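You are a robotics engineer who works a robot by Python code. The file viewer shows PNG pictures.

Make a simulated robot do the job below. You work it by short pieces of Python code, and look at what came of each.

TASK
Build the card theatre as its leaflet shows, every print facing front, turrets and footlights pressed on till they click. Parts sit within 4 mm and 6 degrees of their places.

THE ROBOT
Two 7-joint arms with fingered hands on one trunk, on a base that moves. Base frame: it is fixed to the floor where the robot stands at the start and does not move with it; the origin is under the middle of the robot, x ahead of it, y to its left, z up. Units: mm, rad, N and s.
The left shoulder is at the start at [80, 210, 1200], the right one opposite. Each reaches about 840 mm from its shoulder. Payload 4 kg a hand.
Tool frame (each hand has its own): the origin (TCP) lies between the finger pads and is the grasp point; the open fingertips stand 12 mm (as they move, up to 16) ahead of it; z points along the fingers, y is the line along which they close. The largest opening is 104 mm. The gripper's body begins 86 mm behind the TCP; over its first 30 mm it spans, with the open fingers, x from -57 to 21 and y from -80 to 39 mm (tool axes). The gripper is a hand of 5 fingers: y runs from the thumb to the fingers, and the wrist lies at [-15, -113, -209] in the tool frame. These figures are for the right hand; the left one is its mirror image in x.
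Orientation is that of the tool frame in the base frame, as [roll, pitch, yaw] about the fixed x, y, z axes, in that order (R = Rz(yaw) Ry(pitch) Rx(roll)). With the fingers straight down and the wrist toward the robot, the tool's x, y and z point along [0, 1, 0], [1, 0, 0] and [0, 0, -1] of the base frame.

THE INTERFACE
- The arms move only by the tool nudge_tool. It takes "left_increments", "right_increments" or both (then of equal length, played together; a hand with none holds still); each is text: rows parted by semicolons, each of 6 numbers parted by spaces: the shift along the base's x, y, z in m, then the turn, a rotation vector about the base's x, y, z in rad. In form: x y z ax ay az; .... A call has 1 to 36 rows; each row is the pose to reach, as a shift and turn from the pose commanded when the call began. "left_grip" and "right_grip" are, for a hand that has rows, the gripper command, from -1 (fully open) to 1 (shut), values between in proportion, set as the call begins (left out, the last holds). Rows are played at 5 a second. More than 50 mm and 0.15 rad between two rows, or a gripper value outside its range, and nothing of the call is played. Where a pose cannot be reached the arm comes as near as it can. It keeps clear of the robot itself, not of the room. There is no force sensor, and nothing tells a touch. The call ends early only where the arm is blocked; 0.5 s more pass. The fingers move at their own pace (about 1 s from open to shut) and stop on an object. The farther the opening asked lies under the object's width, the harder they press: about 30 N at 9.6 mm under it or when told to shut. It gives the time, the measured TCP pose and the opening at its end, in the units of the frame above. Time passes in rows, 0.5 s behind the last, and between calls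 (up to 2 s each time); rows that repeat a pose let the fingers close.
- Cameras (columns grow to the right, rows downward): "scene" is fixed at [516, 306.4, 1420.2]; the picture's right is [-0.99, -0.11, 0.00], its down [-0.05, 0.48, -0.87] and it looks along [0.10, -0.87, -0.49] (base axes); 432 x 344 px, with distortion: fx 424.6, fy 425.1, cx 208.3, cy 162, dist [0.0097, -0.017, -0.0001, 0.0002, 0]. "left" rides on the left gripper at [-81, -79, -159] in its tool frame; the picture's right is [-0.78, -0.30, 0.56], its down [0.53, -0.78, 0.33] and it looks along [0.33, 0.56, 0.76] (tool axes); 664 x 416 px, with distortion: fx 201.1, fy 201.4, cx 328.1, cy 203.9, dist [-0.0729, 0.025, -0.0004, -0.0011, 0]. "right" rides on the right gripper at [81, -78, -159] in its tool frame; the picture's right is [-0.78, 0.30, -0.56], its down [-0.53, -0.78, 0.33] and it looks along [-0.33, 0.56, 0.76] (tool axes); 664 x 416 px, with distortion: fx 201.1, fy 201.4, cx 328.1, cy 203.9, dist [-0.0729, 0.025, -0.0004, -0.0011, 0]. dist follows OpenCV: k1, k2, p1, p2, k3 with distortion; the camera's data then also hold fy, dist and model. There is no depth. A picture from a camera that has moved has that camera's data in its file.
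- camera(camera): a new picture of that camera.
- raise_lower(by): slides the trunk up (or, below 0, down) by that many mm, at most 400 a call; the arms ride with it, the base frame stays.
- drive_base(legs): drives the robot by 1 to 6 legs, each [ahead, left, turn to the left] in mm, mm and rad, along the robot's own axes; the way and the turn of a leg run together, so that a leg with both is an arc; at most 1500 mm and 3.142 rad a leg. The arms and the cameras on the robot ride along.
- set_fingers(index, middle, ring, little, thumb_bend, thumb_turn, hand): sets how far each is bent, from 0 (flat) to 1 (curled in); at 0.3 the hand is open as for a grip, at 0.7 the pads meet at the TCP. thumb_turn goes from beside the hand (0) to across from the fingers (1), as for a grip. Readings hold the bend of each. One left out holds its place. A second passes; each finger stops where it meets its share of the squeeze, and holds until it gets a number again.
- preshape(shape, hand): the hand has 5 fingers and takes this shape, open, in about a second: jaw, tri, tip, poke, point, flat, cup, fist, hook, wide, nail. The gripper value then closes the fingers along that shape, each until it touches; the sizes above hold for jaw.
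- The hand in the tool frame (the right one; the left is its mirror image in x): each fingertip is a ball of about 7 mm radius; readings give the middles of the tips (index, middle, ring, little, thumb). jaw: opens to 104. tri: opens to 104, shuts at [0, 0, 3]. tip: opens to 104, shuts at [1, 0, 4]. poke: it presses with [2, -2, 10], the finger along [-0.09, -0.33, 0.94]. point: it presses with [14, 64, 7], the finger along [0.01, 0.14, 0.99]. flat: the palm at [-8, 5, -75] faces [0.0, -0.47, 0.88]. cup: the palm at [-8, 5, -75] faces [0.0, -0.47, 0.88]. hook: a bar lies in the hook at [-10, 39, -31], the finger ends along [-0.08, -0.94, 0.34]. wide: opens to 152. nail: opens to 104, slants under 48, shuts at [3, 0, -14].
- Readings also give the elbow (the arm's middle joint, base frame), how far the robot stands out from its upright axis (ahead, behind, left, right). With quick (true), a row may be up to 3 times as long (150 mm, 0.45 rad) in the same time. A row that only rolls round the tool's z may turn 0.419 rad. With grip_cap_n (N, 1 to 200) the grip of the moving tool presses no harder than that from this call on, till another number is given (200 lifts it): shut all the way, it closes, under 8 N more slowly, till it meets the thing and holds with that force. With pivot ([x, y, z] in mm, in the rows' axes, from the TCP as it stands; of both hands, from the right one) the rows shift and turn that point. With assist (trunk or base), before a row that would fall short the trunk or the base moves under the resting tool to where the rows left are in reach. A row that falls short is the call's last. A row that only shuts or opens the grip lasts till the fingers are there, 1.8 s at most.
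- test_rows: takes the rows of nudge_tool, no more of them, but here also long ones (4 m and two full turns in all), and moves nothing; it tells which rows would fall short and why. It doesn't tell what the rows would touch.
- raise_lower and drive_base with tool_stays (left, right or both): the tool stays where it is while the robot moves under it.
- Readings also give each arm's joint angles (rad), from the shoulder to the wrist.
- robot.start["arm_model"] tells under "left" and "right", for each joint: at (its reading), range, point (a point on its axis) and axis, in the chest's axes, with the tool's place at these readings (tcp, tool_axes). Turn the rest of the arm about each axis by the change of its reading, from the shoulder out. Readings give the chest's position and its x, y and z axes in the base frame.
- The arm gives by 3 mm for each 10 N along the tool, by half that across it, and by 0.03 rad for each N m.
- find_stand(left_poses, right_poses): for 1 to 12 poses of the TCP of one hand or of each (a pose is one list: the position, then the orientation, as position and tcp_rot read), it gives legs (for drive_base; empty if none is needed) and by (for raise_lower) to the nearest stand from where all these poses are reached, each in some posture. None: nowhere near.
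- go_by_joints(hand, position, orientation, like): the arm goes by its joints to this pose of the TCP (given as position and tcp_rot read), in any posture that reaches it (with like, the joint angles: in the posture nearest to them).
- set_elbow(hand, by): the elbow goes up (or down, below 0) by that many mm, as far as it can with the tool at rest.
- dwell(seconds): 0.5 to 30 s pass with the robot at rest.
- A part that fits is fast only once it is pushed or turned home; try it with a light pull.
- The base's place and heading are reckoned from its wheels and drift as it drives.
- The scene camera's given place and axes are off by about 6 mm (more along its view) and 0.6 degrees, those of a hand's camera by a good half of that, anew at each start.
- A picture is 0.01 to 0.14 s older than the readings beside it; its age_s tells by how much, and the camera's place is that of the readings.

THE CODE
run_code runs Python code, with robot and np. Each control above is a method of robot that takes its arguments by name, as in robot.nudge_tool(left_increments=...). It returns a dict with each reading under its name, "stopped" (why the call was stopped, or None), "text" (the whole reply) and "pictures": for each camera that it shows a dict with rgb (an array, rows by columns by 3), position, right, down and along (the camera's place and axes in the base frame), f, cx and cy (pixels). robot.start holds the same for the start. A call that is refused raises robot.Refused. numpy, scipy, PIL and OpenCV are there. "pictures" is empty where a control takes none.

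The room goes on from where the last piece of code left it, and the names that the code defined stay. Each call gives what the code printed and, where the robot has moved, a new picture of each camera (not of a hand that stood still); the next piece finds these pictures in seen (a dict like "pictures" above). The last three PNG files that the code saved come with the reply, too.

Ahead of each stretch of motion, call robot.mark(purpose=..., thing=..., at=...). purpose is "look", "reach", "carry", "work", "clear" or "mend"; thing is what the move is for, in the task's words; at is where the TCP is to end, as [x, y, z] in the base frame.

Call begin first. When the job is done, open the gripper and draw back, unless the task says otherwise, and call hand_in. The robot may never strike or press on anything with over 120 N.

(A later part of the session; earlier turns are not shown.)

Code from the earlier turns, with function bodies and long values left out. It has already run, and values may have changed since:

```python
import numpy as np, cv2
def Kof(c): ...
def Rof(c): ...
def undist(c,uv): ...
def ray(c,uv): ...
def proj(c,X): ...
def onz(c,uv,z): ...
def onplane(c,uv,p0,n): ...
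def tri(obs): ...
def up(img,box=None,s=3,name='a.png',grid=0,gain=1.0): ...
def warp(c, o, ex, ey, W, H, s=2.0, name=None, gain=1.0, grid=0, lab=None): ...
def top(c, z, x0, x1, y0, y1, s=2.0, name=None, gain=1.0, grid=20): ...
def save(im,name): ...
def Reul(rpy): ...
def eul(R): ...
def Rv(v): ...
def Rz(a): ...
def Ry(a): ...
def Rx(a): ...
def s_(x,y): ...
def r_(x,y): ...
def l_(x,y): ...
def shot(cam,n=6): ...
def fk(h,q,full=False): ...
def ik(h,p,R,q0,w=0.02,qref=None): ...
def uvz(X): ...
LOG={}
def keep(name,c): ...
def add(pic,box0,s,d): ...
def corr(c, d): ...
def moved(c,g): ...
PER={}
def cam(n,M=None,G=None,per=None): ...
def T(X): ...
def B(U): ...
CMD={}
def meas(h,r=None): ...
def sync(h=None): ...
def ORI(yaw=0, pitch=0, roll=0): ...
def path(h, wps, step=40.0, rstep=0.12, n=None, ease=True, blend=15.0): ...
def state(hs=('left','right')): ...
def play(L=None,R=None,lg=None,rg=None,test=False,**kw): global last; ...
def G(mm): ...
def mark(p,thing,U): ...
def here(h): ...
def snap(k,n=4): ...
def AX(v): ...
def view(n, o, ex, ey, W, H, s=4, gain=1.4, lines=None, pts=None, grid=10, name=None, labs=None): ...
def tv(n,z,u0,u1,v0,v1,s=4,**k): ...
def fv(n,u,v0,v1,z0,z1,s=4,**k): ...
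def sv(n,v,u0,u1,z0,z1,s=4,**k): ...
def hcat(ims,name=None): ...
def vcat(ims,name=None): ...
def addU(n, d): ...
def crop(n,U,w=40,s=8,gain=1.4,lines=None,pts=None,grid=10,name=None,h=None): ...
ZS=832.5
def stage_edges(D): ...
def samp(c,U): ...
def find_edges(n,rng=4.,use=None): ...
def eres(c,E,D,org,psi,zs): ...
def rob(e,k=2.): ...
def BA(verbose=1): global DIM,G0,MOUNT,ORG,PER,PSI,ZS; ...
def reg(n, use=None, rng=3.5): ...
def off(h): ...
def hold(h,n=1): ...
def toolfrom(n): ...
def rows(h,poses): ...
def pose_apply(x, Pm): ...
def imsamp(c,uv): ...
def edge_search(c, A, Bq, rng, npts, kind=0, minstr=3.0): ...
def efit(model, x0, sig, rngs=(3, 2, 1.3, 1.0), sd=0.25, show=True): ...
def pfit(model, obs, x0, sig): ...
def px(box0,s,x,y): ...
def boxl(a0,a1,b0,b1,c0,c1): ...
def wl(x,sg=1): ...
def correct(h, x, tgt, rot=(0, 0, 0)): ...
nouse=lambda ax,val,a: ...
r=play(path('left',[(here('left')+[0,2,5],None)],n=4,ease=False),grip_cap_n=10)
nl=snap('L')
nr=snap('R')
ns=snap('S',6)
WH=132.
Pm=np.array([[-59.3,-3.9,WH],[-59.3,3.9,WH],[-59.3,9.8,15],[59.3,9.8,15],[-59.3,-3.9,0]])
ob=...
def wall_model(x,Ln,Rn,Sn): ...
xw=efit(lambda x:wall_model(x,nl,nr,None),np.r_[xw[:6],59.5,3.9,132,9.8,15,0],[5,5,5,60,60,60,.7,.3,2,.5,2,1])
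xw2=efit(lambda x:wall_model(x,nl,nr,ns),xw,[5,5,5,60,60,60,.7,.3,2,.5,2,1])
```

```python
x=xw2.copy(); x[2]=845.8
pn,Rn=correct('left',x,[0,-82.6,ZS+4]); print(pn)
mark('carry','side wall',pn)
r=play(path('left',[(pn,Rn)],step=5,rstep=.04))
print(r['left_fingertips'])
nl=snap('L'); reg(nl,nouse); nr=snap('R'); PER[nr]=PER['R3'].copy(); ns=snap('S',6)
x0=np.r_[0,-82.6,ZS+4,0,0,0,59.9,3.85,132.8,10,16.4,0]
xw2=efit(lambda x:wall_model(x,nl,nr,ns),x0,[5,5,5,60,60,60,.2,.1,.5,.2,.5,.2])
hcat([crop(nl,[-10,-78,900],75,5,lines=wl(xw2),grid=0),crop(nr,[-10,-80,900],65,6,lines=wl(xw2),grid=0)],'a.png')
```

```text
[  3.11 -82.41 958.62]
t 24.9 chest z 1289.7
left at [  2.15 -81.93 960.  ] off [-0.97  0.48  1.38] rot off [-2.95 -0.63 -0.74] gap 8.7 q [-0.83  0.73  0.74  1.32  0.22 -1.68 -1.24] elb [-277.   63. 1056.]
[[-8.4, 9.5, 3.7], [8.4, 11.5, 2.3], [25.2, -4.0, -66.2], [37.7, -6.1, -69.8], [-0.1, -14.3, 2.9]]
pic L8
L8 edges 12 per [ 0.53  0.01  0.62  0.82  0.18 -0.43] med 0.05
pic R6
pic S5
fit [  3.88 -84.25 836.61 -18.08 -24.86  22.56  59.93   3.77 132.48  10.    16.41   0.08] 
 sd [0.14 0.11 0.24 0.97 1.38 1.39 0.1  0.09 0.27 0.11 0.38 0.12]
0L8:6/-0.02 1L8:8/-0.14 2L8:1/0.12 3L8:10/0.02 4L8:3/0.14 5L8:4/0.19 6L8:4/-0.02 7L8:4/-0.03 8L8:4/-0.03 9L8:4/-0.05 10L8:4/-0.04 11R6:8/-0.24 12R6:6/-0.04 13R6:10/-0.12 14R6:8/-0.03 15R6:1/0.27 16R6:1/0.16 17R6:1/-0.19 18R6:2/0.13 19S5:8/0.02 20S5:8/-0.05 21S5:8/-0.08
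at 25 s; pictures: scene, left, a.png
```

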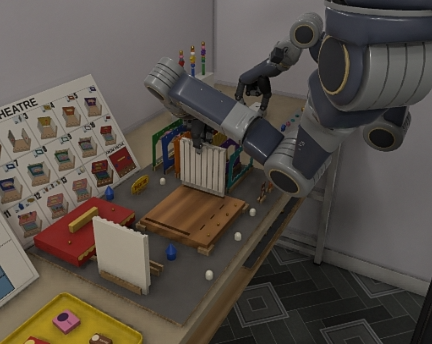

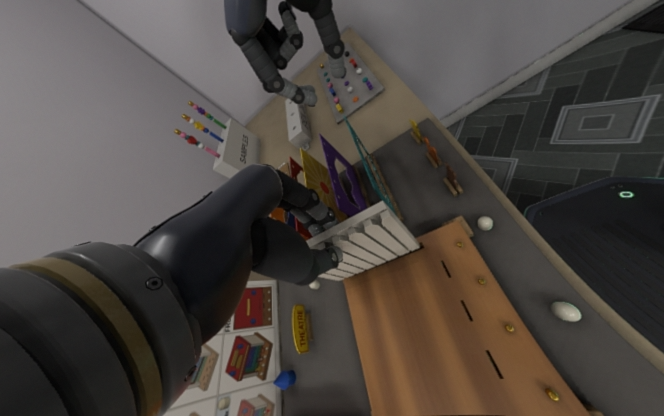

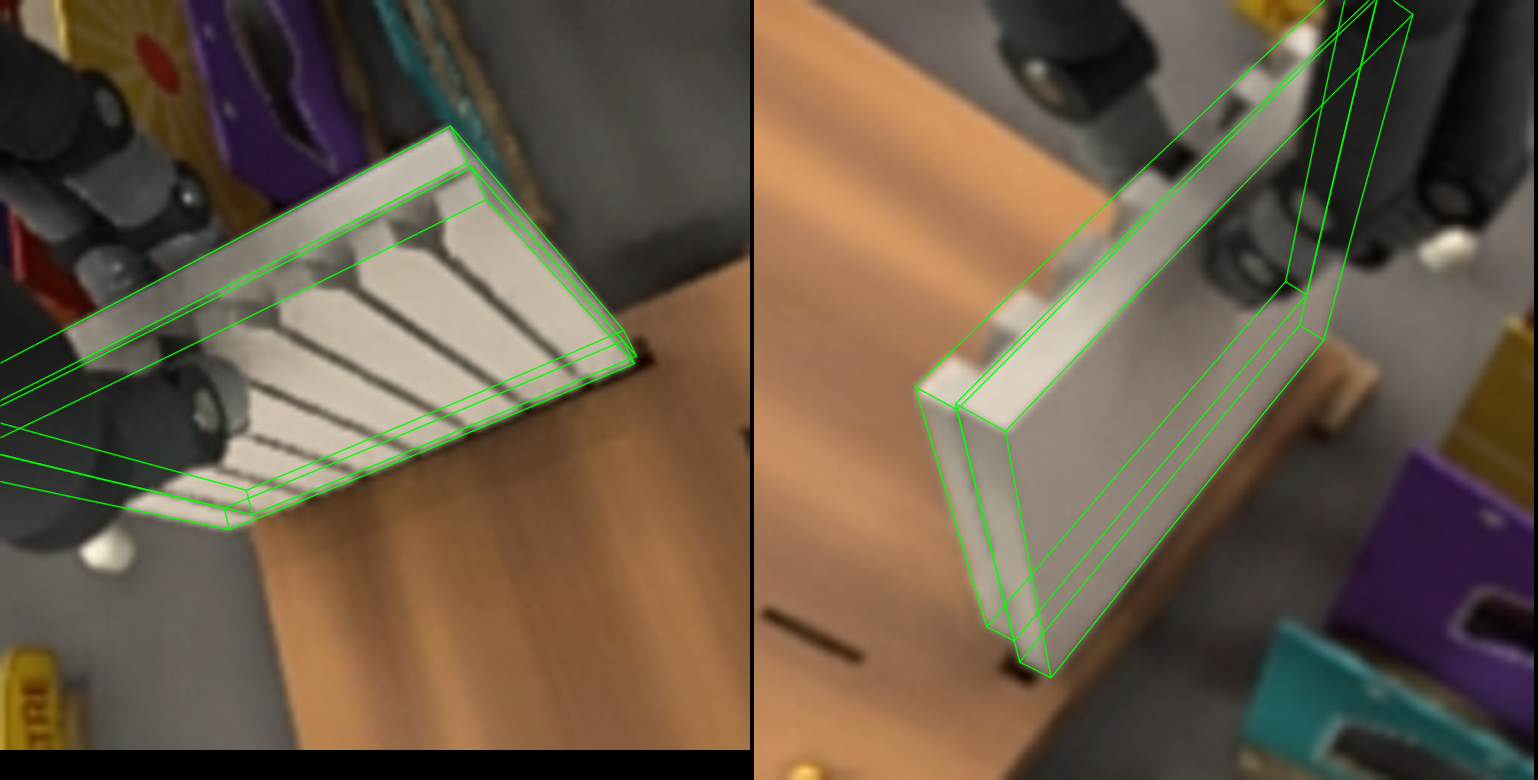

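```python
def wall_meas(x0,use=nouse,scene=True):
    global nl,nr,ns
    nl=snap('L',3); reg(nl,use); nr=snap('R',3); PER[nr]=PER['R3'].copy(); ns=snap('S',3) if scene else None
    x0=np.r_[x0[:6],59.9,3.85,132.6,10,16.4,0]
    return efit(lambda x:wall_model(x,nl,nr,ns),x0,[5,5,5,60,60,60,.2,.1,.5,.2,.5,.2])
last=robot.dwell(seconds=2); print(last['left_fingertips'])
xw3=wall_meas(xw2)
```

```text
[[-8.4, 9.5, 3.7], [8.4, 11.5, 2.3], [25.2, -4.0, -66.2], [37.7, -6.1, -69.8], [-0.1, -14.3, 2.9]]
pic L9
L9 edges 12 per [ 0.27 -0.29  0.18  1.24  0.37 -0.35] med 0.07
pic R7
pic S6
fit [  4.05 -84.45 836.71 -16.93 -23.01  22.58  59.91   3.81 132.49  10.05  16.71   0.15] 
 sd [0.14 0.11 0.23 0.99 1.39 1.42 0.11 0.09 0.27 0.11 0.38 0.12]
0L9:6/-0.04 1L9:8/-0.18 2L9:1/0.03 3L9:10/-0.01 4L9:3/0.17 5L9:4/0.18 6L9:4/-0.02 7L9:4/-0.03 8L9:4/-0.01 9L9:4/-0.04 10L9:4/-0.05 11R7:8/-0.25 12R7:6/-0.07 13R7:10/-0.17 14R7:8/-0.04 15R7:1/0.24 16R7:1/0.19 17R7:1/-0.14 18R7:2/0.27 19S6:8/0.05 20S6:8/-0.07 21S6:8/-0.05
at 27 s; pictures: scene
```

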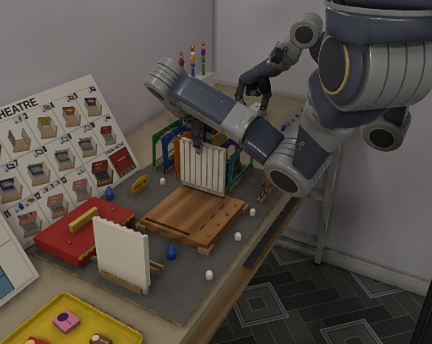

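```python
x=(xw2+xw3)/2
pn,Rn=correct('left',x,[0,-82.6,ZS+3],rot=(-5,-8,0)); print(pn)
mark('carry','side wall',pn)
r=play(path('left',[(pn,Rn)],n=3))
print(r['left_fingertips'])
xw=wall_meas(np.r_[0,-82.6,ZS+3,-5,-8,0])
```

```text
[  1.14 -82.2  957.82]
t 27.7 chest z 1289.7
left at [  0.27 -80.91 957.7 ] off [-0.87  1.29 -0.12] rot off [-2.06  1.78  4.64] gap 8.7 q [-0.82  0.74  0.73  1.29  0.21 -1.7  -1.24] elb [-275.   60. 1057.]
[[-9.0, 10.4, 3.9], [8.4, 11.5, 2.3], [25.2, -4.0, -66.2], [37.7, -6.1, -69.8], [-0.1, -14.3, 2.9]]
pic L10
L10 edges 16 per [-0.56 -0.73  0.37  1.27 -1.82 -0.25] med 0.1
pic R8
pic S7
fit [  0.02 -82.56 836.12  -3.2  -11.23   5.87  60.05   3.83 132.8    9.93  16.61   0.04] 
 sd [0.14 0.11 0.23 0.95 1.38 1.4  0.11 0.08 0.26 0.11 0.38 0.12]
0L10:6/-0.09 1L10:8/-0.19 2L10:1/-0.11 3L10:10/0.00 4L10:3/0.01 5L10:4/0.20 6L10:4/-0.05 7L10:4/-0.05 8L10:4/-0.08 9L10:4/-0.05 10L10:4/-0.03 11R8:8/-0.19 12R8:6/-0.10 13R8:10/-0.06 14R8:8/-0.02 15R8:1/0.17 16R8:1/-0.23 17R8:1/-0.06 18R8:2/0.26 19S7:8/-0.01 20S7:8/0.04 21S7:8/0.01
at 28 s; pictures: scene
```

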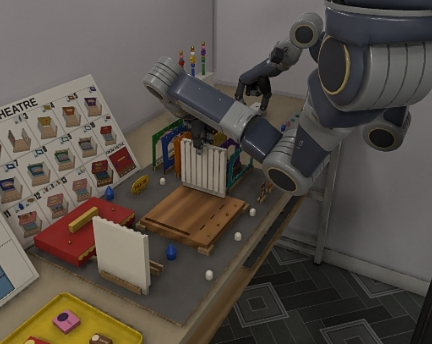

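```python
pn=here('left')+[0,0,-9]; Rn=Rz(-0.004)@CMD['left'][1]
mark('carry','side wall',pn)
r=play(path('left',[(pn,Rn)],n=4,ease=False))
print(r['left_fingertips'])
xw=wall_meas(np.r_[0,-82.6,ZS-5.5,-3,-8,0])
hcat([crop(nl,[-30,-78,860],55,6,grid=0),crop(nr,[-20,-80,860],50,7,grid=0)],'a.png')
```

```text
t 28.8 chest z 1289.3
left at [ -0.74 -81.36 950.4 ] off [-1.88  0.85  1.58] rot off [ 0.87  3.   -1.43] gap 8.7 q [-0.83  0.74  0.76  1.28  0.2  -1.69 -1.27] elb [-276.   60. 1061.]
[[-9.0, 10.4, 3.9], [8.4, 11.5, 2.3], [25.2, -4.0, -66.2], [37.7, -6.1, -69.8], [-0.1, -14.3, 2.9]]
pic L11
L11 edges 12 per [ 0.2  -0.22  0.38  0.55 -0.58 -1.2 ] med 0.06
pic R9
pic S8
fit [  0.05 -82.55 828.79   1.87 -19.99  -2.73  60.01   3.73 131.6    9.87  16.21  -0.08] 
 sd [0.15 0.12 0.28 1.   1.48 1.45 0.11 0.09 0.3  0.12 0.39 0.12]
0L11:6/0.02 1L11:7/-0.08 2L11:1/-0.26 3L11:10/0.01 4L11:3/-0.04 5L11:4/0.23 6L11:4/-0.04 7L11:4/-0.05 8L11:4/-0.12 9L11:4/-0.10 10L11:4/-0.06 11R9:8/-0.08 12R9:6/-0.14 13R9:10/0.03 14R9:8/-0.04 15R9:1/0.12 16R9:1/-0.67 17R9:1/-0.42 18R9:2/0.28 19S8:8/0.09 20S8:8/0.20 21S8:8/-0.55
at 29 s; pictures: scene, left, a.png
```

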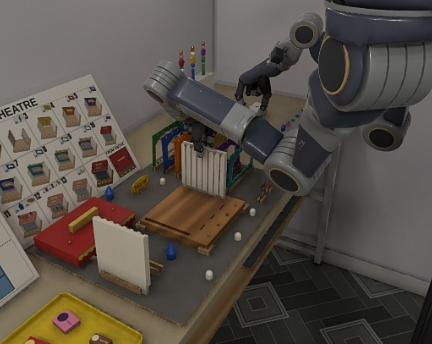

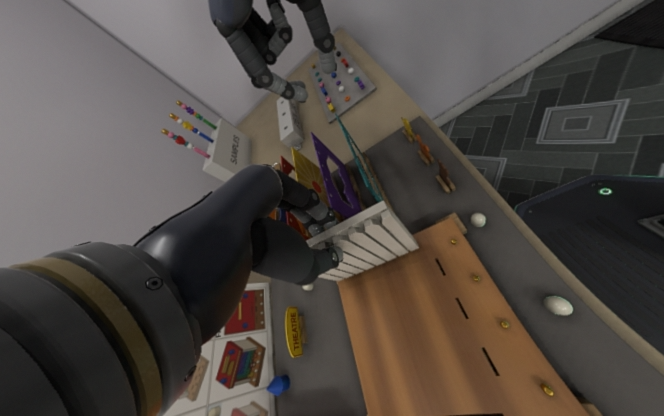

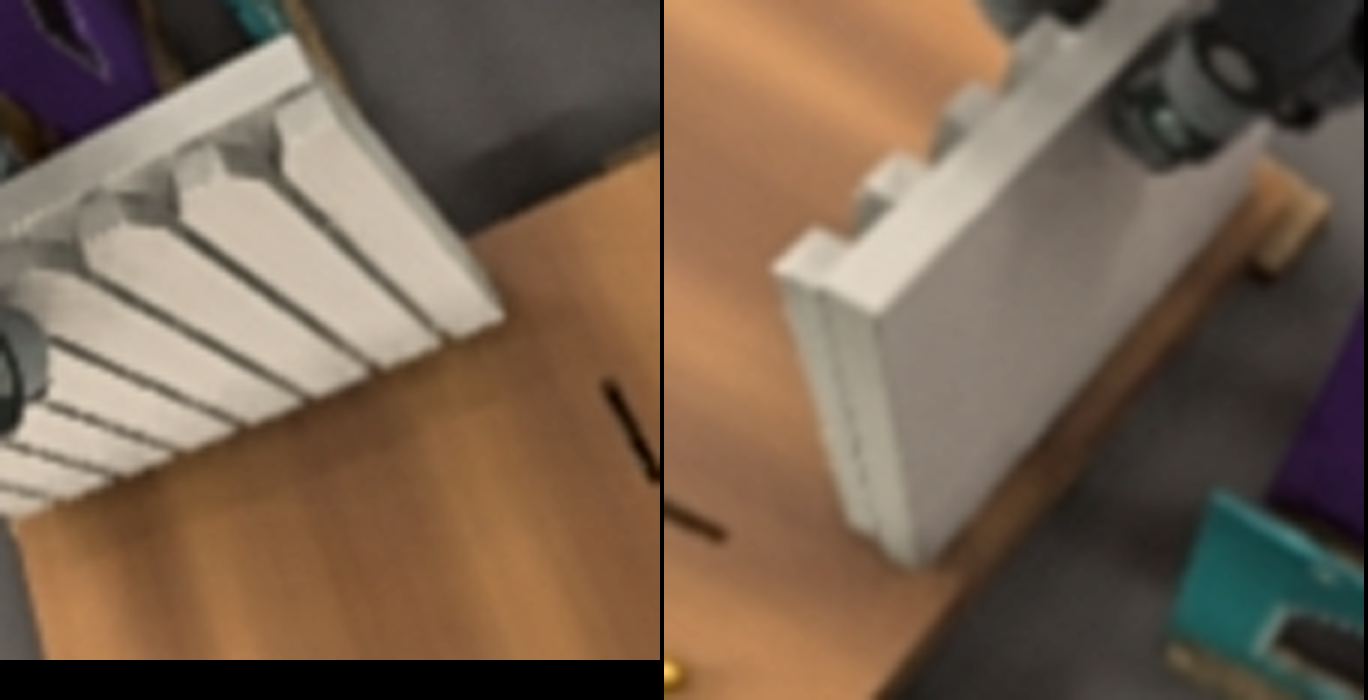

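```python
pn=here('left')+[0.8,0,-13.5]
mark('work','side wall',pn)
r=play(path('left',[(pn,None)],n=4,ease=False))
print(r['left_fingertips'])
def wall_model(x,Ln,Rn,Sn,seated=False):
    hl,ht,H,rb,z0,g0=x[6:12]; M=[]
    def a(n,A,Bq,k,kind=0):
        if n: M.append((n,pose_apply(x,A),pose_apply(x,Bq),k,kind))
    b=20 if SEAT else 3
    a(Ln,[-hl+2,-ht,H],[-20,-ht,H],6); a(Ln,[-hl,-ht,H-3],[-hl,-ht,25],8); a(Ln,[-hl,-ht+1,H],[-hl,ht-1,H],1)
    a(Ln,[-hl+3,rb,z0],[hl-5,rb,z0],10); a(Ln,[hl,rb,z0+3],[hl,rb,38],3)
    for g in(-48,-32,-16,0,16,32): a(Ln,[g+g0,rb,z0+5],[g+g0,rb,H-25 if g<0 else 70],4,'dark')
    a(Rn,[-hl,-ht,H-3],[-hl,-ht,b],8); a(Rn,[-hl+2,-ht,H],[-10,-ht,H],6); a(Rn,[-hl,rb,H-8],[-hl,rb,z0+4],8); a(Rn,[-hl,-ht+1,H],[-hl,ht-1,H],1)
    if not SEAT: a(Rn,[-hl+3,-ht,0],[50,-ht,0],10); a(Rn,[-hl,-ht+1.5,0],[-hl,ht-1.5,0],1);a(Rn,[-hl,ht,3],[-hl,ht,z0-4],1); a(Rn,[hl,-ht,3],[hl,-ht,25],2); a(Sn,[-hl+3,ht,0],[hl-3,ht,0],8)
    a(Sn,[-hl,-ht,H-3],[-hl,-ht,b],8); a(Sn,[hl,rb,z0+4],[hl,rb,H-8],8); a(Sn,[-hl+3,rb,z0],[hl-3,rb,z0],8) if SEAT else None
    return M
SEAT=True
xw=wall_meas(np.r_[0,-82.6,ZS-16,0,0,0])
hcat([crop(nl,[-30,-78,860],55,6,grid=0),crop(nr,[-20,-80,860],50,7,grid=0)],'a.png')
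```

```text
t 29.9 chest z 1289.5
left at [  2.63 -82.26 940.9 ] off [ 0.69 -0.06  5.58] rot off [-4.9  -0.42 -1.29] gap 8.8 q [-0.82  0.73  0.76  1.25  0.21 -1.66 -1.29] elb [-278.   65. 1057.]
[[-9.0, 10.4, 3.9], [8.4, 11.5, 2.3], [25.2, -4.0, -66.2], [37.7, -6.1, -69.8], [-0.1, -14.3, 2.9]]
pic L12
L12 edges 12 per [ 0.61  0.29 -0.22 -0.42  1.51  0.11] med 0.04
pic R10
pic S9
fit [ -0.21 -82.34 817.47   1.26   2.32  -1.23  59.96   3.81 132.26   9.85  16.74  -0.03] 
 sd [0.16 0.18 0.39 1.42 1.53 1.63 0.11 0.09 0.38 0.13 0.38 0.13]
0L12:6/-0.03 1L12:8/-0.15 2L12:1/0.09 3L12:10/0.09 4L12:3/0.01 5L12:4/0.20 6L12:4/-0.00 7L12:4/-0.07 8L12:4/-0.09 9L12:4/-0.07 10L12:4/-0.03 11R10:8/-0.11 12R10:6/-0.08 13R10:8/0.01 14R10:1/0.17 15S9:8/0.06 16S9:8/0.00 17S9:8/-0.05
at 30 s; pictures: scene, left, a.png
```

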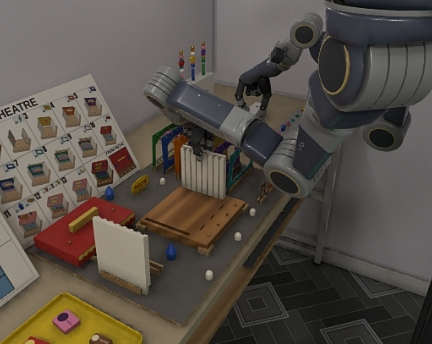

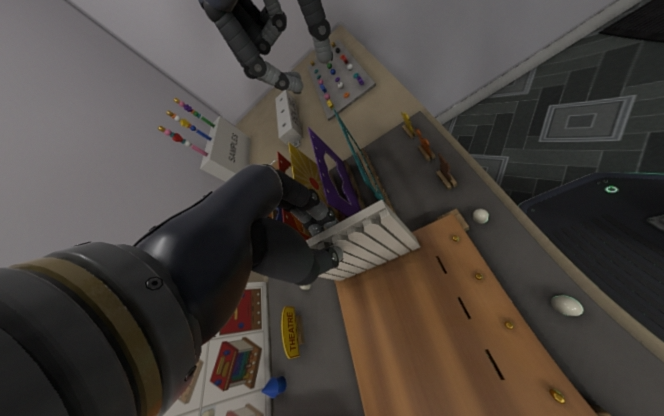

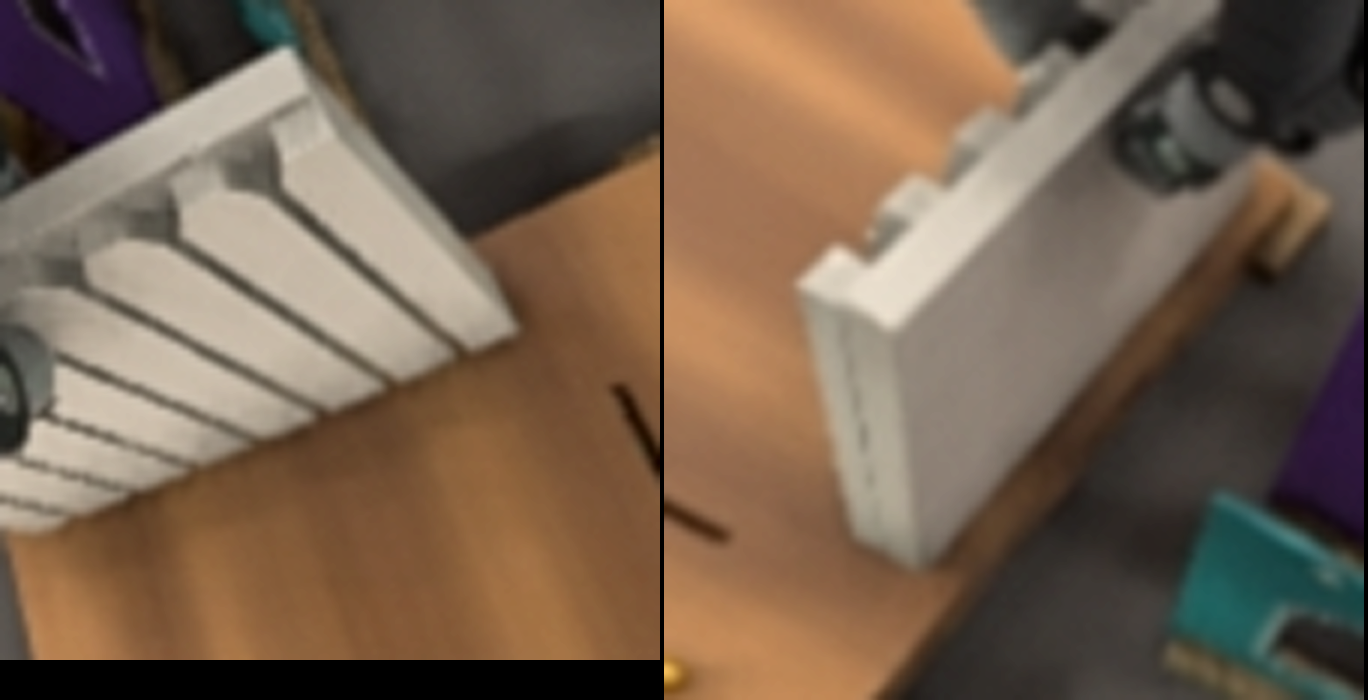

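```python
mark('clear','side wall',here('left')+[0,0,3.5])
p=here('left')
r=play(path('left',[(p+[0,0,3.5],None)],n=2,ease=False),lg=G(32))
mark('reach','side wall',[-12,242.5,968])
Lp=path('left',[(p+[0,0,42],None),([0,-45,995],ORI(-87,0)),([-12,205,995],ORI(-90,-2.3)),([-12,242,968],ORI(-90,-2.3))],step=42)
r=play(Lp)
nl=snap('L'); reg(nl,lambda ax,val,a: not((ax==1 and val<-70) or (ax==0 and a<-70))); nr=snap('R'); PER[nr]=PER['R3'].copy(); ns=snap('S')
hcat([tv(nl,943.5,-90,70,195,295,4),sv(nl,250,-90,70,795,960,4)],'a.png')
hcat([crop(nr,[-20,-80,890],60,6,grid=0,lines=wl(xw)),crop(ns,[0,-80,890],40,9,grid=0,lines=wl(xw))],'b.png')
```

```text
t 30.8 chest z 1289.3
left at [  0.65 -80.3  941.  ] off [-1.29  1.91  2.18] rot off [-1.27  4.85 -1.38] gap 21.0 q [-0.83  0.73  0.75  1.26  0.21 -1.66 -1.28] elb [-278.   65. 1057.]
t 34.1 chest z 1289.8
left at [-13.2  243.65 971.5 ] off [-1.2   1.65  3.5 ] rot off [ 0.45  5.   -1.83] gap 31.6 q [ 0.72  0.7  -0.6   1.41  1.06 -1.94 -1.38] elb [-267.  339. 1048.]
pic L13
L13 edges 25 per [ 0.6  -0.16 -0.35  1.    1.8  -0.8 ] med 0.1
pic R11
pic S10
at 34 s; pictures: scene, left, a.png, b.png
```

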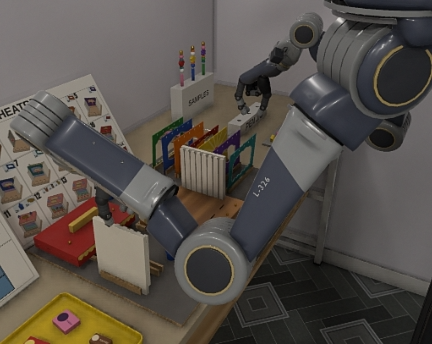

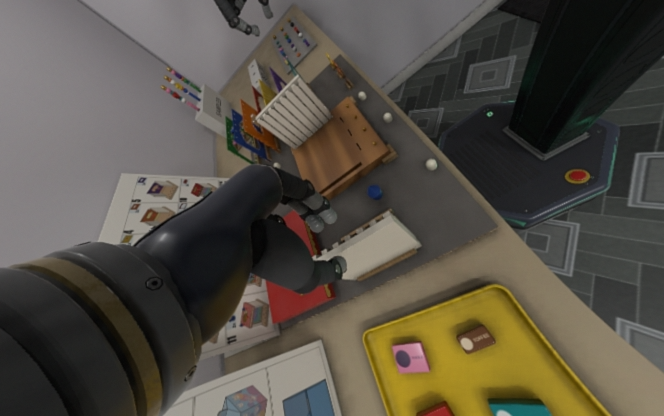

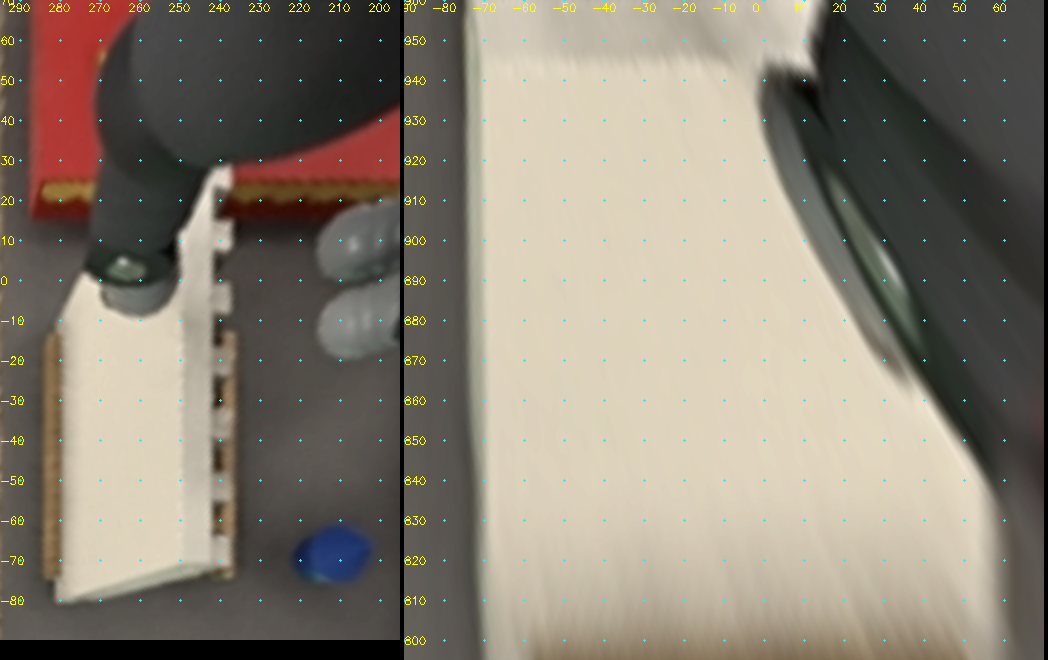

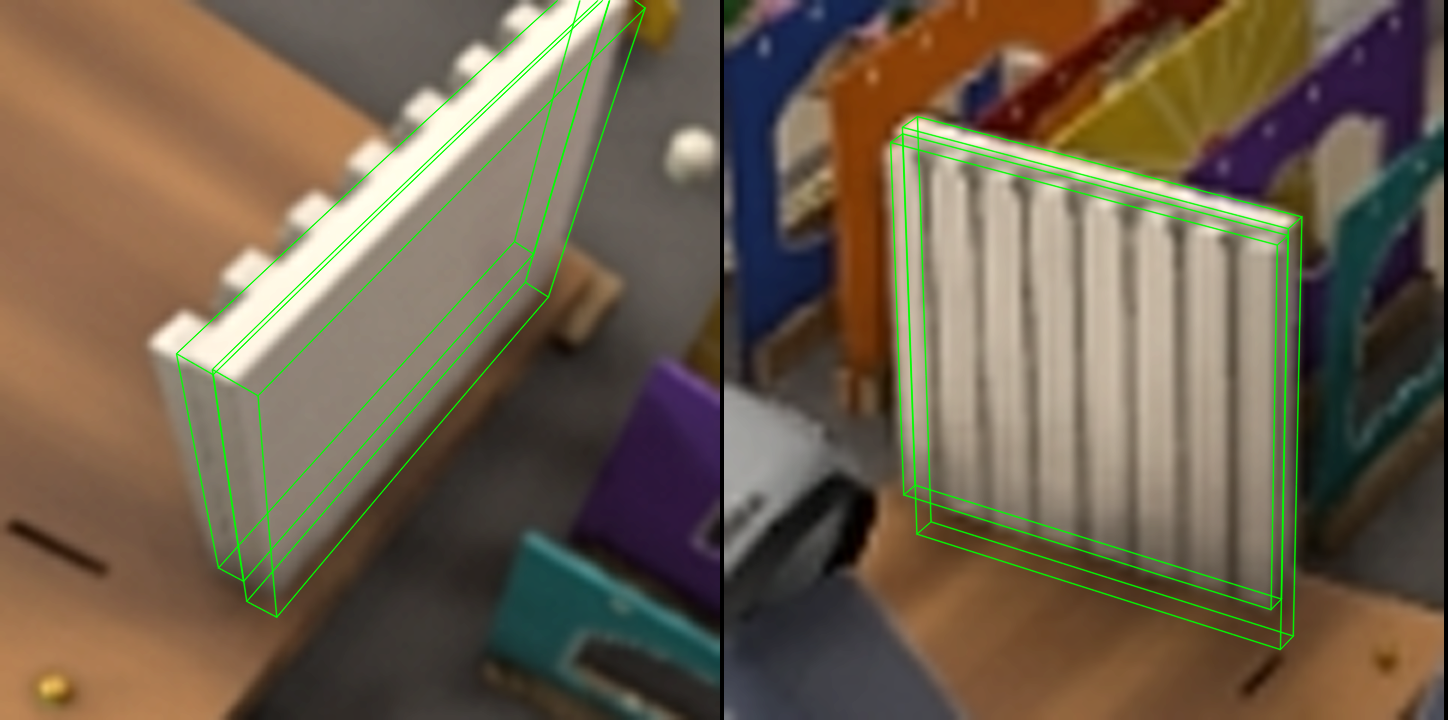

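```python
print(T(toolfrom(nl)[0]))
o=np.array([-1.0,1.3,2.0])
mark('reach','side wall',[-11.7,243.1,932])
play(path('left',[(np.array([-11.7,243.1,932])-o,None)],step=22))
r=play(hold('left'),lg=1,grip_cap_n=9); print(r['left_fingertips'])
```

```text
[-14.25 243.85 971.33]
t 35.3 chest z 1290.3
left at [-11.9  241.71 932.4 ] off [-1.2  -0.09  2.4 ] rot off [ 0.46  5.   -3.83] gap 31.6 q [ 0.77  0.66 -0.7   1.35  1.06 -1.84 -1.45] elb [-282.  342. 1042.]
t 37.0 chest z 1290.3
left at [-10.89 241.18 931.6 ] off [-0.19 -0.62  1.6 ] rot off [ 0.45  5.   -1.83] gap 10.4 q [ 0.77  0.66 -0.7   1.35  1.06 -1.84 -1.45] elb [-278.  338. 1045.]
[[-7.6, 12.0, 3.7], [8.6, 12.4, 4.9], [25.2, -6.9, -59.1], [36.0, -8.4, -65.6], [-0.4, -12.7, 2.9]]
at 37 s; pictures: scene, left
```

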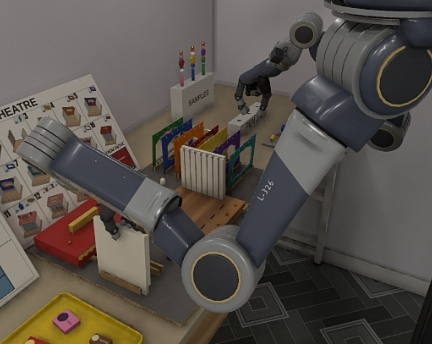

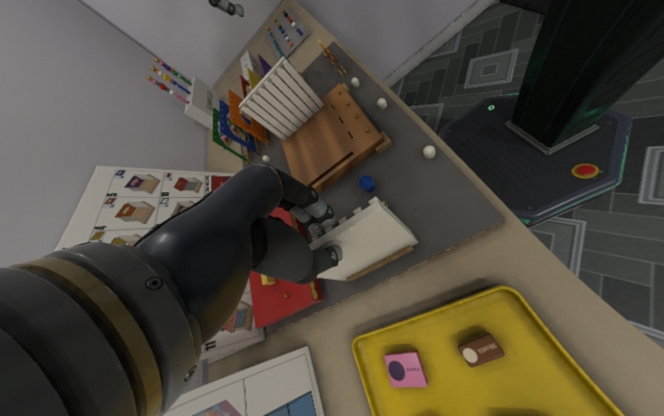

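```python
p=here('left')
mark('carry','side wall',[0,79.6,961])
Lp=path('left',[(p+[0,-1,25],None),(p+[2,-15,54],None),([0.5,95,984],ORI(-90,0)),([0.7,79,959.5],ORI(-90,0))],step=32)
r=play(Lp); print(r['left_fingertips'])
lu=lambda ax,val,a: not((ax==1 and abs(val)>70) or (ax==0 and abs(a)>70))
nl=snap('L'); reg(nl,lambda ax,val,a: not((ax==1 and val<-70) or (ax==0 and a<-70))); nr=snap('R'); PER[nr]=PER['R3'].copy(); ns=snap('S')
x0=np.r_[0,82.6,ZS+8,0,0,0,59.9,3.85,132.6,10,16.4,0]
hcat([crop(nl,[-10,78,910],75,5,lines=wl(x0,-1),grid=0),crop(ns,[-10,80,900],50,7,lines=wl(x0,-1),grid=0)],'a.png')
crop(nr,[-30,80,860],110,4,lines=wl(x0,-1),grid=0,name='b.png');
```

```text
t 39.3 chest z 1289.9
left at [ -1.11  78.46 959.  ] off [-1.81 -0.54 -0.5 ] rot off [ 4.59 -2.01 -4.82] gap 9.8 q [ 0.5   0.73 -0.86  1.44  1.14 -1.6  -1.04] elb [-237.  317. 1056.]
[[-7.6, 12.0, 3.7], [8.6, 12.4, 4.9], [24.5, -4.2, -66.6], [36.3, -4.6, -70.9], [-0.4, -12.7, 2.9]]
pic L14
L14 edges 13 per [ 0.12 -0.62  0.09  1.44  0.37 -0.51] med 0.06
pic R12
pic S11
at 39 s; pictures: scene, left, a.png, b.png
```

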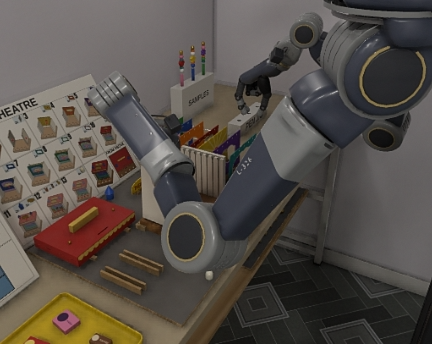

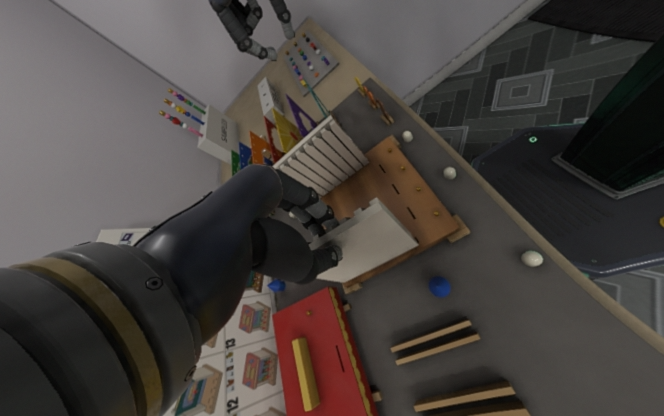

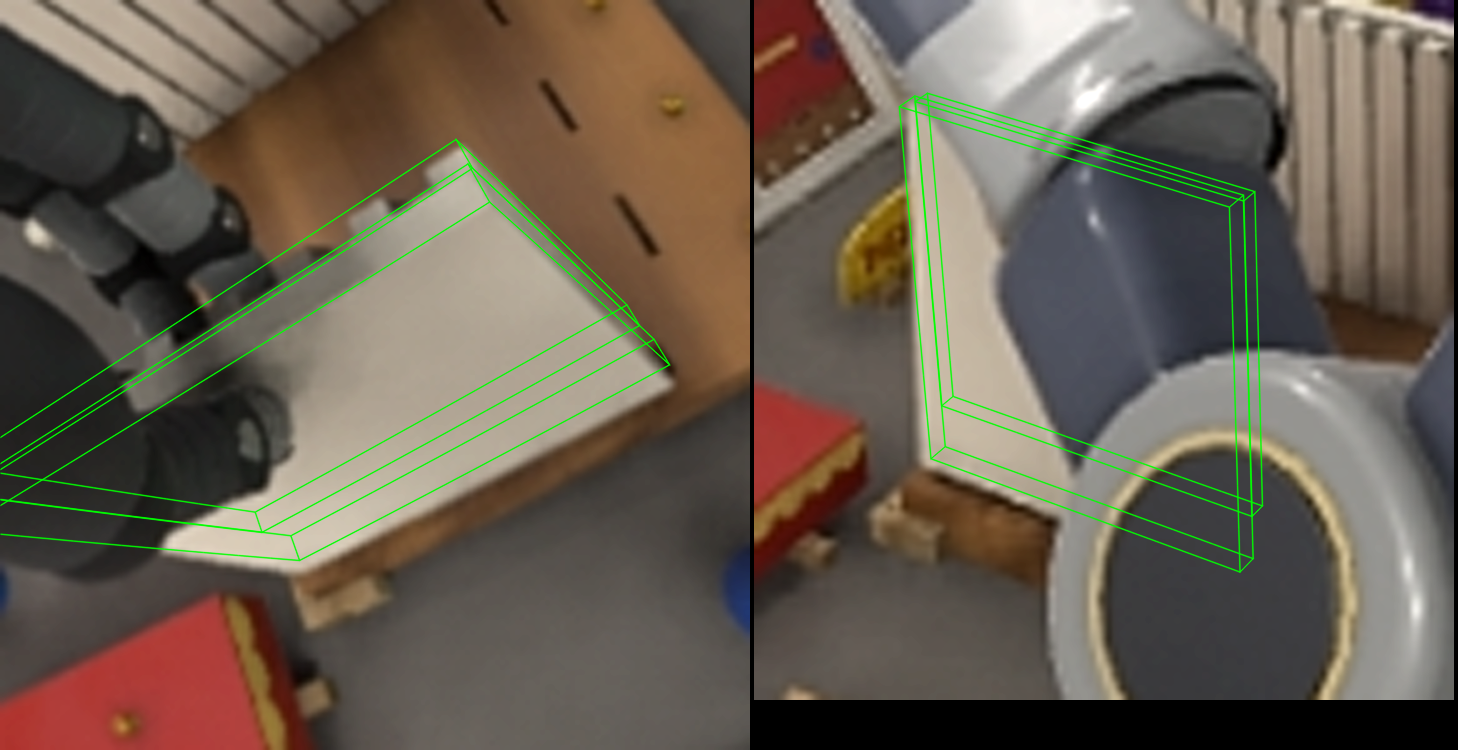

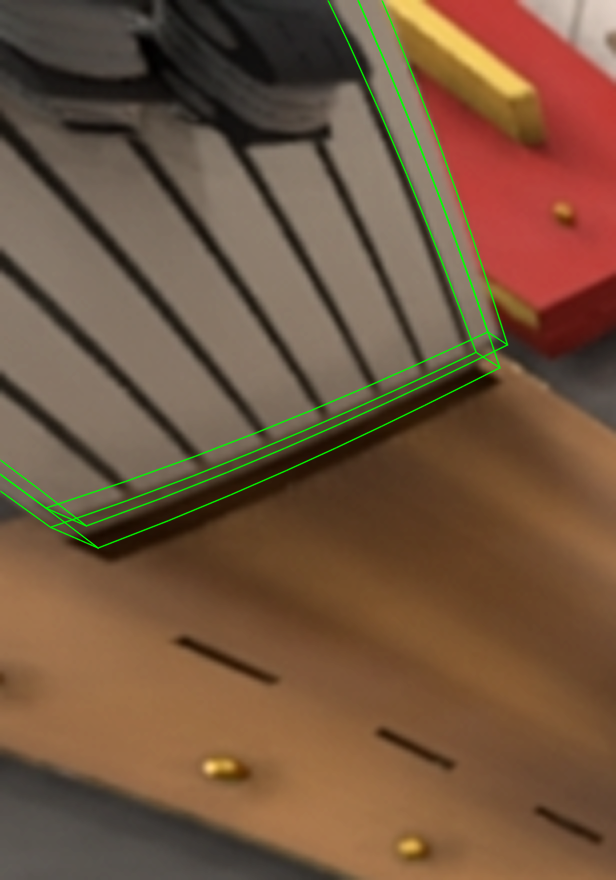

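```python
def wallL_model(x,Ln,Rn,Sn):
    hl,ht,H,rb,z0,g0=x[6:12]; M=[]
    def a(n,A,Bq,k,kind=0):
        if n: M.append((n,pose_apply(x,A),pose_apply(x,Bq),k,kind))
    b=20 if SEAT else 3
    a(Ln,[hl,ht,b],[hl,ht,50],4); a(Ln,[-hl,-rb,H-6],[-hl,-rb,60],5); a(Ln,[-hl,ht,H-6],[-hl,ht,b],8); a(Ln,[-hl+1,-rb,H-2],[-hl+7,-rb,H-2],1); a(Ln,[-hl,-rb+1,H-2],[-hl,-ht-1,H-2],1)
    if not SEAT: a(Ln,[-hl+3,ht,0],[hl-3,ht,0],12); a(Rn,[-hl+3,-ht,0],[hl-3,-ht,0],10); a(Sn,[30,ht,0],[hl-3,ht,0],3)
    for g in(-48,-32,-16,0,16,32,48): a(Rn,[g+g0,-rb,z0+5],[g+g0,-rb,80],5,'dark')
    a(Rn,[-hl+3,-rb,z0],[hl-3,-rb,z0],10); a(Rn,[hl,-rb,z0+3],[hl,-rb,100],6)
    a(Sn,[hl,ht,b],[hl,ht,H-5],8)
    return M
SEAT=False
xw=efit(lambda x:wallL_model(x,nl,nr,ns),np.r_[0,86,ZS+8,25,0,-15,59.9,3.85,132.6,10,16.4,0],[5,5,5,60,60,60,.1,.1,.3,.1,.3,.4],rngs=(4,3,2,1.3,1))
hcat([crop(nl,[-10,78,910],75,5,lines=wl(xw,-1),grid=0),crop(nr,[-30,80,860],110,4,lines=wl(xw,-1),grid=0)],'a.png')
```

```text
fit [  1.63  87.08 839.95  38.71 -15.07 -10.31  59.73   3.74 132.45   9.93  16.56  -0.33] 
 sd [0.13 0.08 0.18 1.88 1.41 1.18 0.06 0.08 0.27 0.09 0.2  0.1 ]
0L14:4/-0.17 1L14:5/-0.06 2L14:8/-0.10 3L14:1/0.11 4L14:1/0.31 5L14:12/-0.00 6R12:10/-0.00 7S11:3/0.14 8R12:3/0.21 9R12:5/-0.26 10R12:5/-0.02 11R12:5/0.00 12R12:5/0.03 13R12:5/0.04 14R12:5/0.08 15R12:10/-0.01 16R12:6/-0.00 17S11:8/-0.15
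at 39 s; pictures: a.png
```

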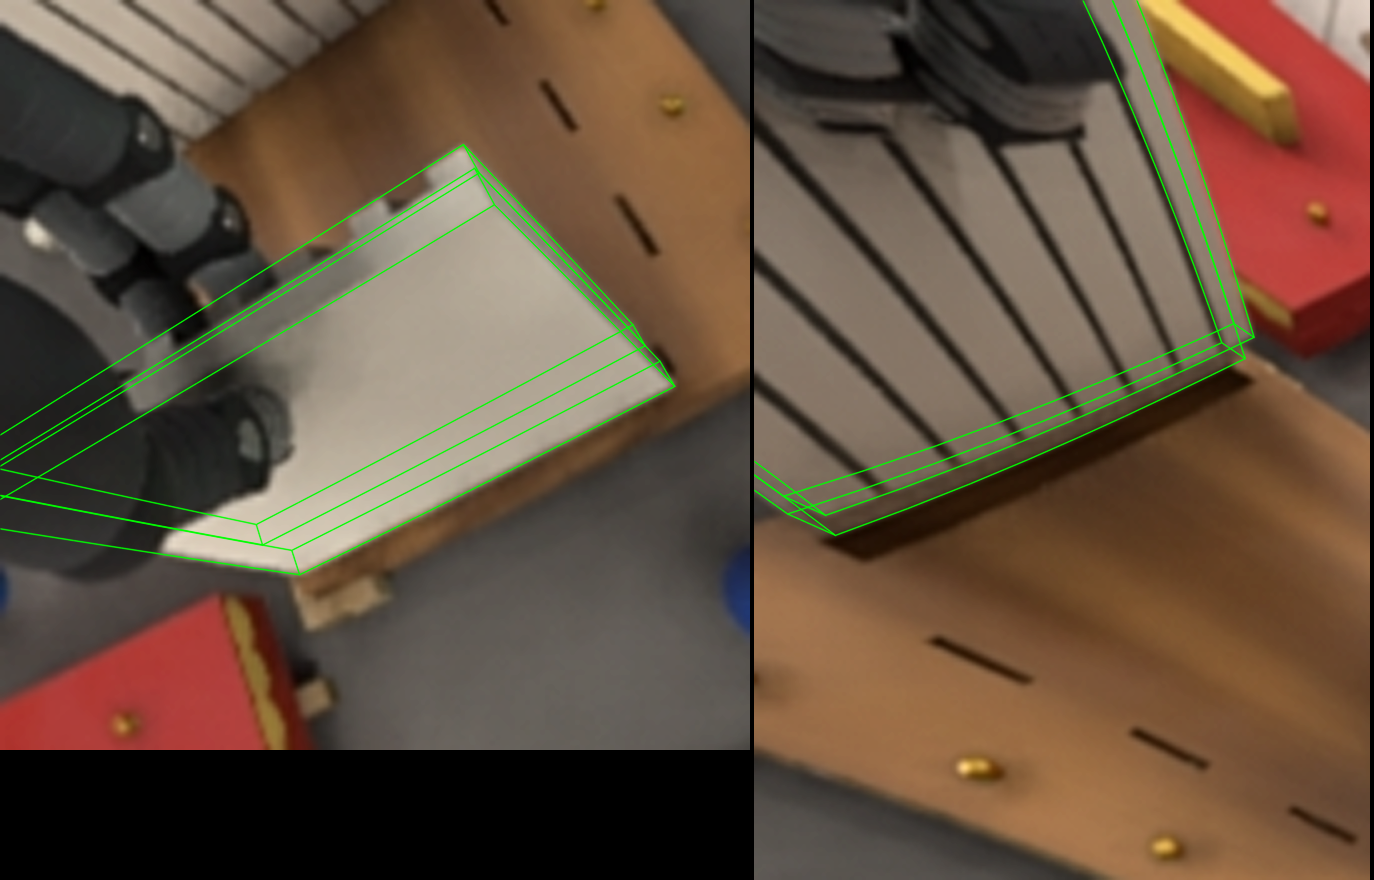

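```python
def wallL_meas(x0,scene=True):
    global nl,nr,ns
    nl=snap('L',3); reg(nl,lu); nr=snap('R',3); PER[nr]=PER['R3'].copy(); ns=snap('S',3) if scene else None
    x0=np.r_[x0[:6],59.8,3.8,132.5,10,16.5,-.2]
    return efit(lambda x:wallL_model(x,nl,nr,ns),x0,[5,5,5,60,60,60,.1,.1,.3,.1,.3,.4])
pn,Rn=correct('left',xw,[0,82.6,ZS+3]); print(pn)
mark('carry','side wall',pn)
r=play(path('left',[(pn,Rn)],n=3)); print(r['left_fingertips'])
xw=wallL_meas(np.r_[0,82.6,ZS+3,0,0,0])
hcat([crop(nl,[-10,78,900],75,5,lines=wl(xw,-1),grid=0),crop(nr,[-30,80,860],110,4,lines=wl(xw,-1),grid=0)],'a.png')
```

```text
[  0.93  79.12 955.66]
t 40.3 chest z 1289.9
left at [  0.84  78.02 956.9 ] off [-0.09 -1.1   1.24] rot off [-1.94 -2.28 -0.82] gap 9.8 q [ 0.51  0.71 -0.84  1.42  1.17 -1.59 -1.07] elb [-243.  315. 1052.]
[[-7.6, 12.0, 3.7], [8.6, 12.4, 4.9], [24.5, -4.2, -66.6], [36.3, -4.6, -70.9], [-0.4, -12.7, 2.9]]
pic L15
L15 edges 12 per [-0.16 -1.47  0.09  3.66 -0.55 -1.6 ] med 0.05
pic R13
pic S12
fit [  0.44  82.98 836.55  -2.19  -2.29   5.95  59.73   3.69 132.27   9.94  16.56  -0.31] 
 sd [0.12 0.08 0.18 1.91 1.34 1.18 0.06 0.08 0.28 0.09 0.19 0.1 ]
0L15:4/-0.08 1L15:5/-0.05 2L15:8/-0.07 3L15:1/0.22 4L15:1/0.37 5L15:12/-0.04 6R13:10/0.01 7S12:3/0.03 8R13:3/-0.04 9R13:5/-0.09 10R13:5/0.01 11R13:5/0.05 12R13:5/0.02 13R13:5/0.06 14R13:5/0.09 15R13:10/-0.03 16R13:6/-0.06 17S12:8/-0.16
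at 40 s; pictures: scene, left, a.png
```

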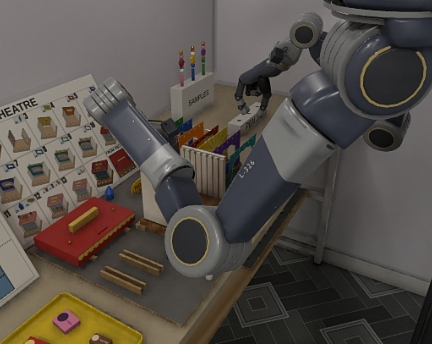

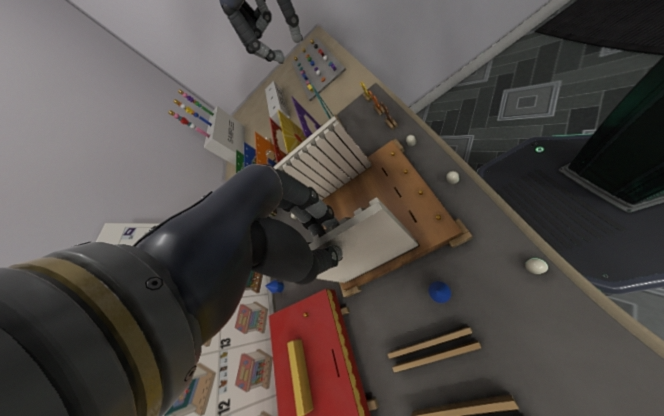

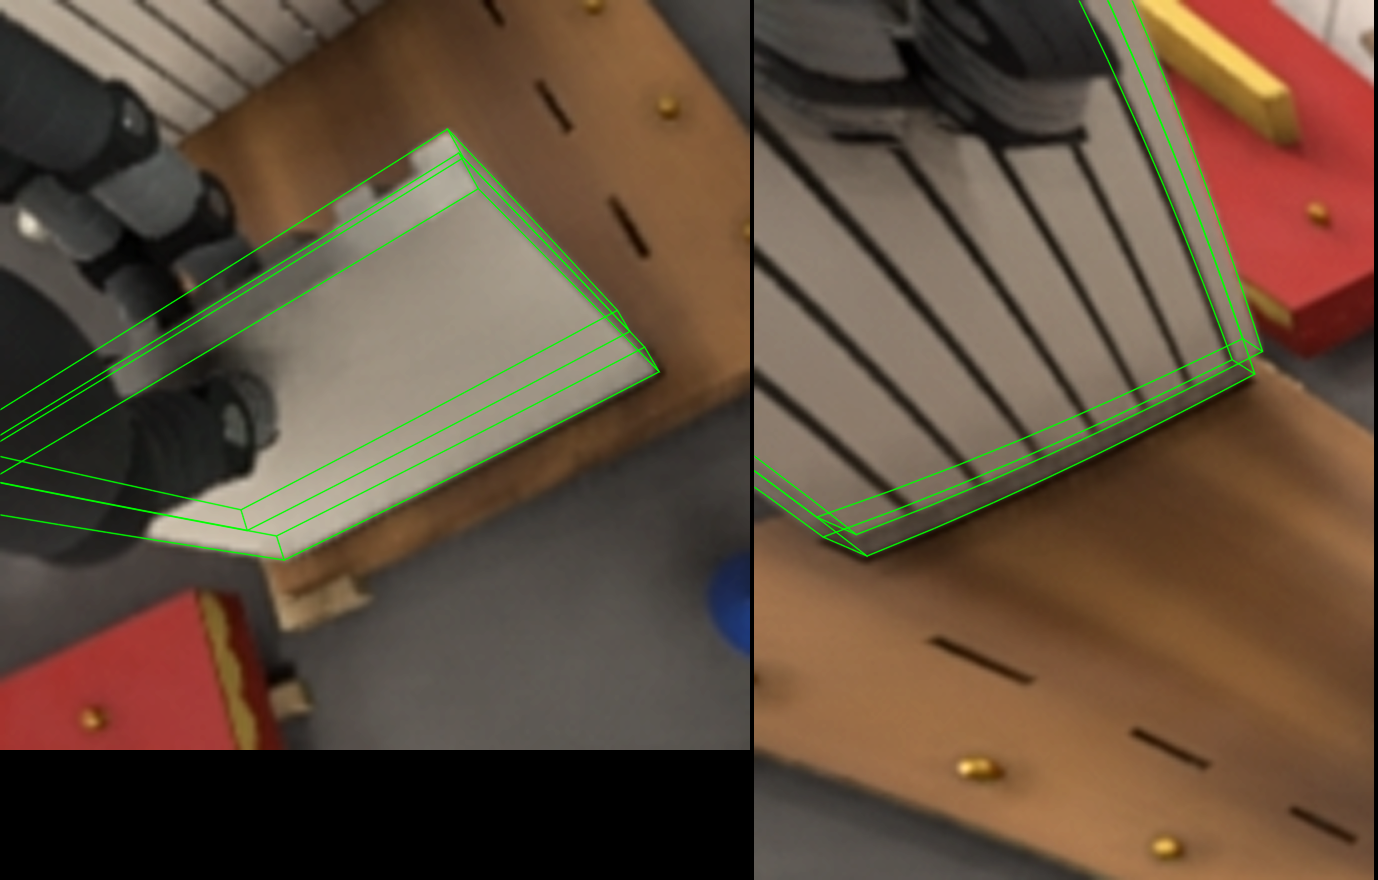

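```python
p=here('left'); Rn=Rz(-0.005)@CMD['left'][1]
mark('carry','side wall',p+[-.3,-.35,-10])
r=play(path('left',[(p+[-.3,-.35,-1.5],Rn),(p+[-.3,-.35,-10],Rn)],n=5,ease=False)); print(r['left_fingertips'])
SEAT=True
xw=wallL_meas(np.r_[0,82.6,ZS-6,0,0,0])
hcat([crop(nl,[-10,78,890],75,5,lines=wl(xw,-1),grid=0),crop(nr,[-30,80,860],110,4,grid=0)],'a.png')
```

```text
t 41.6 chest z 1289.1
left at [ -0.85  78.13 951.3 ] off [-1.49 -0.63  5.64] rot off [-2.91 -5.28  6.19] gap 8.9 q [ 0.51  0.7  -0.85  1.41  1.16 -1.58 -1.08] elb [-243.  315. 1050.]
[[-9.5, 10.1, 4.4], [9.0, 10.8, 1.8], [24.5, -4.2, -66.6], [36.3, -4.6, -70.9], [-0.4, -12.7, 2.9]]
pic L16
L16 edges 12 per [ 0.57 -0.34 -0.44  1.08  1.54 -0.68] med 0.05
pic R14
pic S13
fit [  0.38  79.16 834.36 -30.74  -0.08   0.52  59.86   3.78 132.43   9.98  16.59   0.08] 
 sd [0.15 0.24 0.43 3.15 1.65 2.04 0.07 0.1  0.3  0.1  0.3  0.15]
0L16:4/0.04 1L16:5/0.01 2L16:8/0.04 4L16:1/0.54 5R14:4/-0.09 6R14:5/-0.22 7R14:5/-0.07 8R14:5/0.05 9R14:5/0.08 10R14:5/0.12 11R14:5/0.11 12R14:10/0.01 13R14:6/-0.14 14S13:8/-0.13
at 42 s; pictures: scene, left, a.png
```

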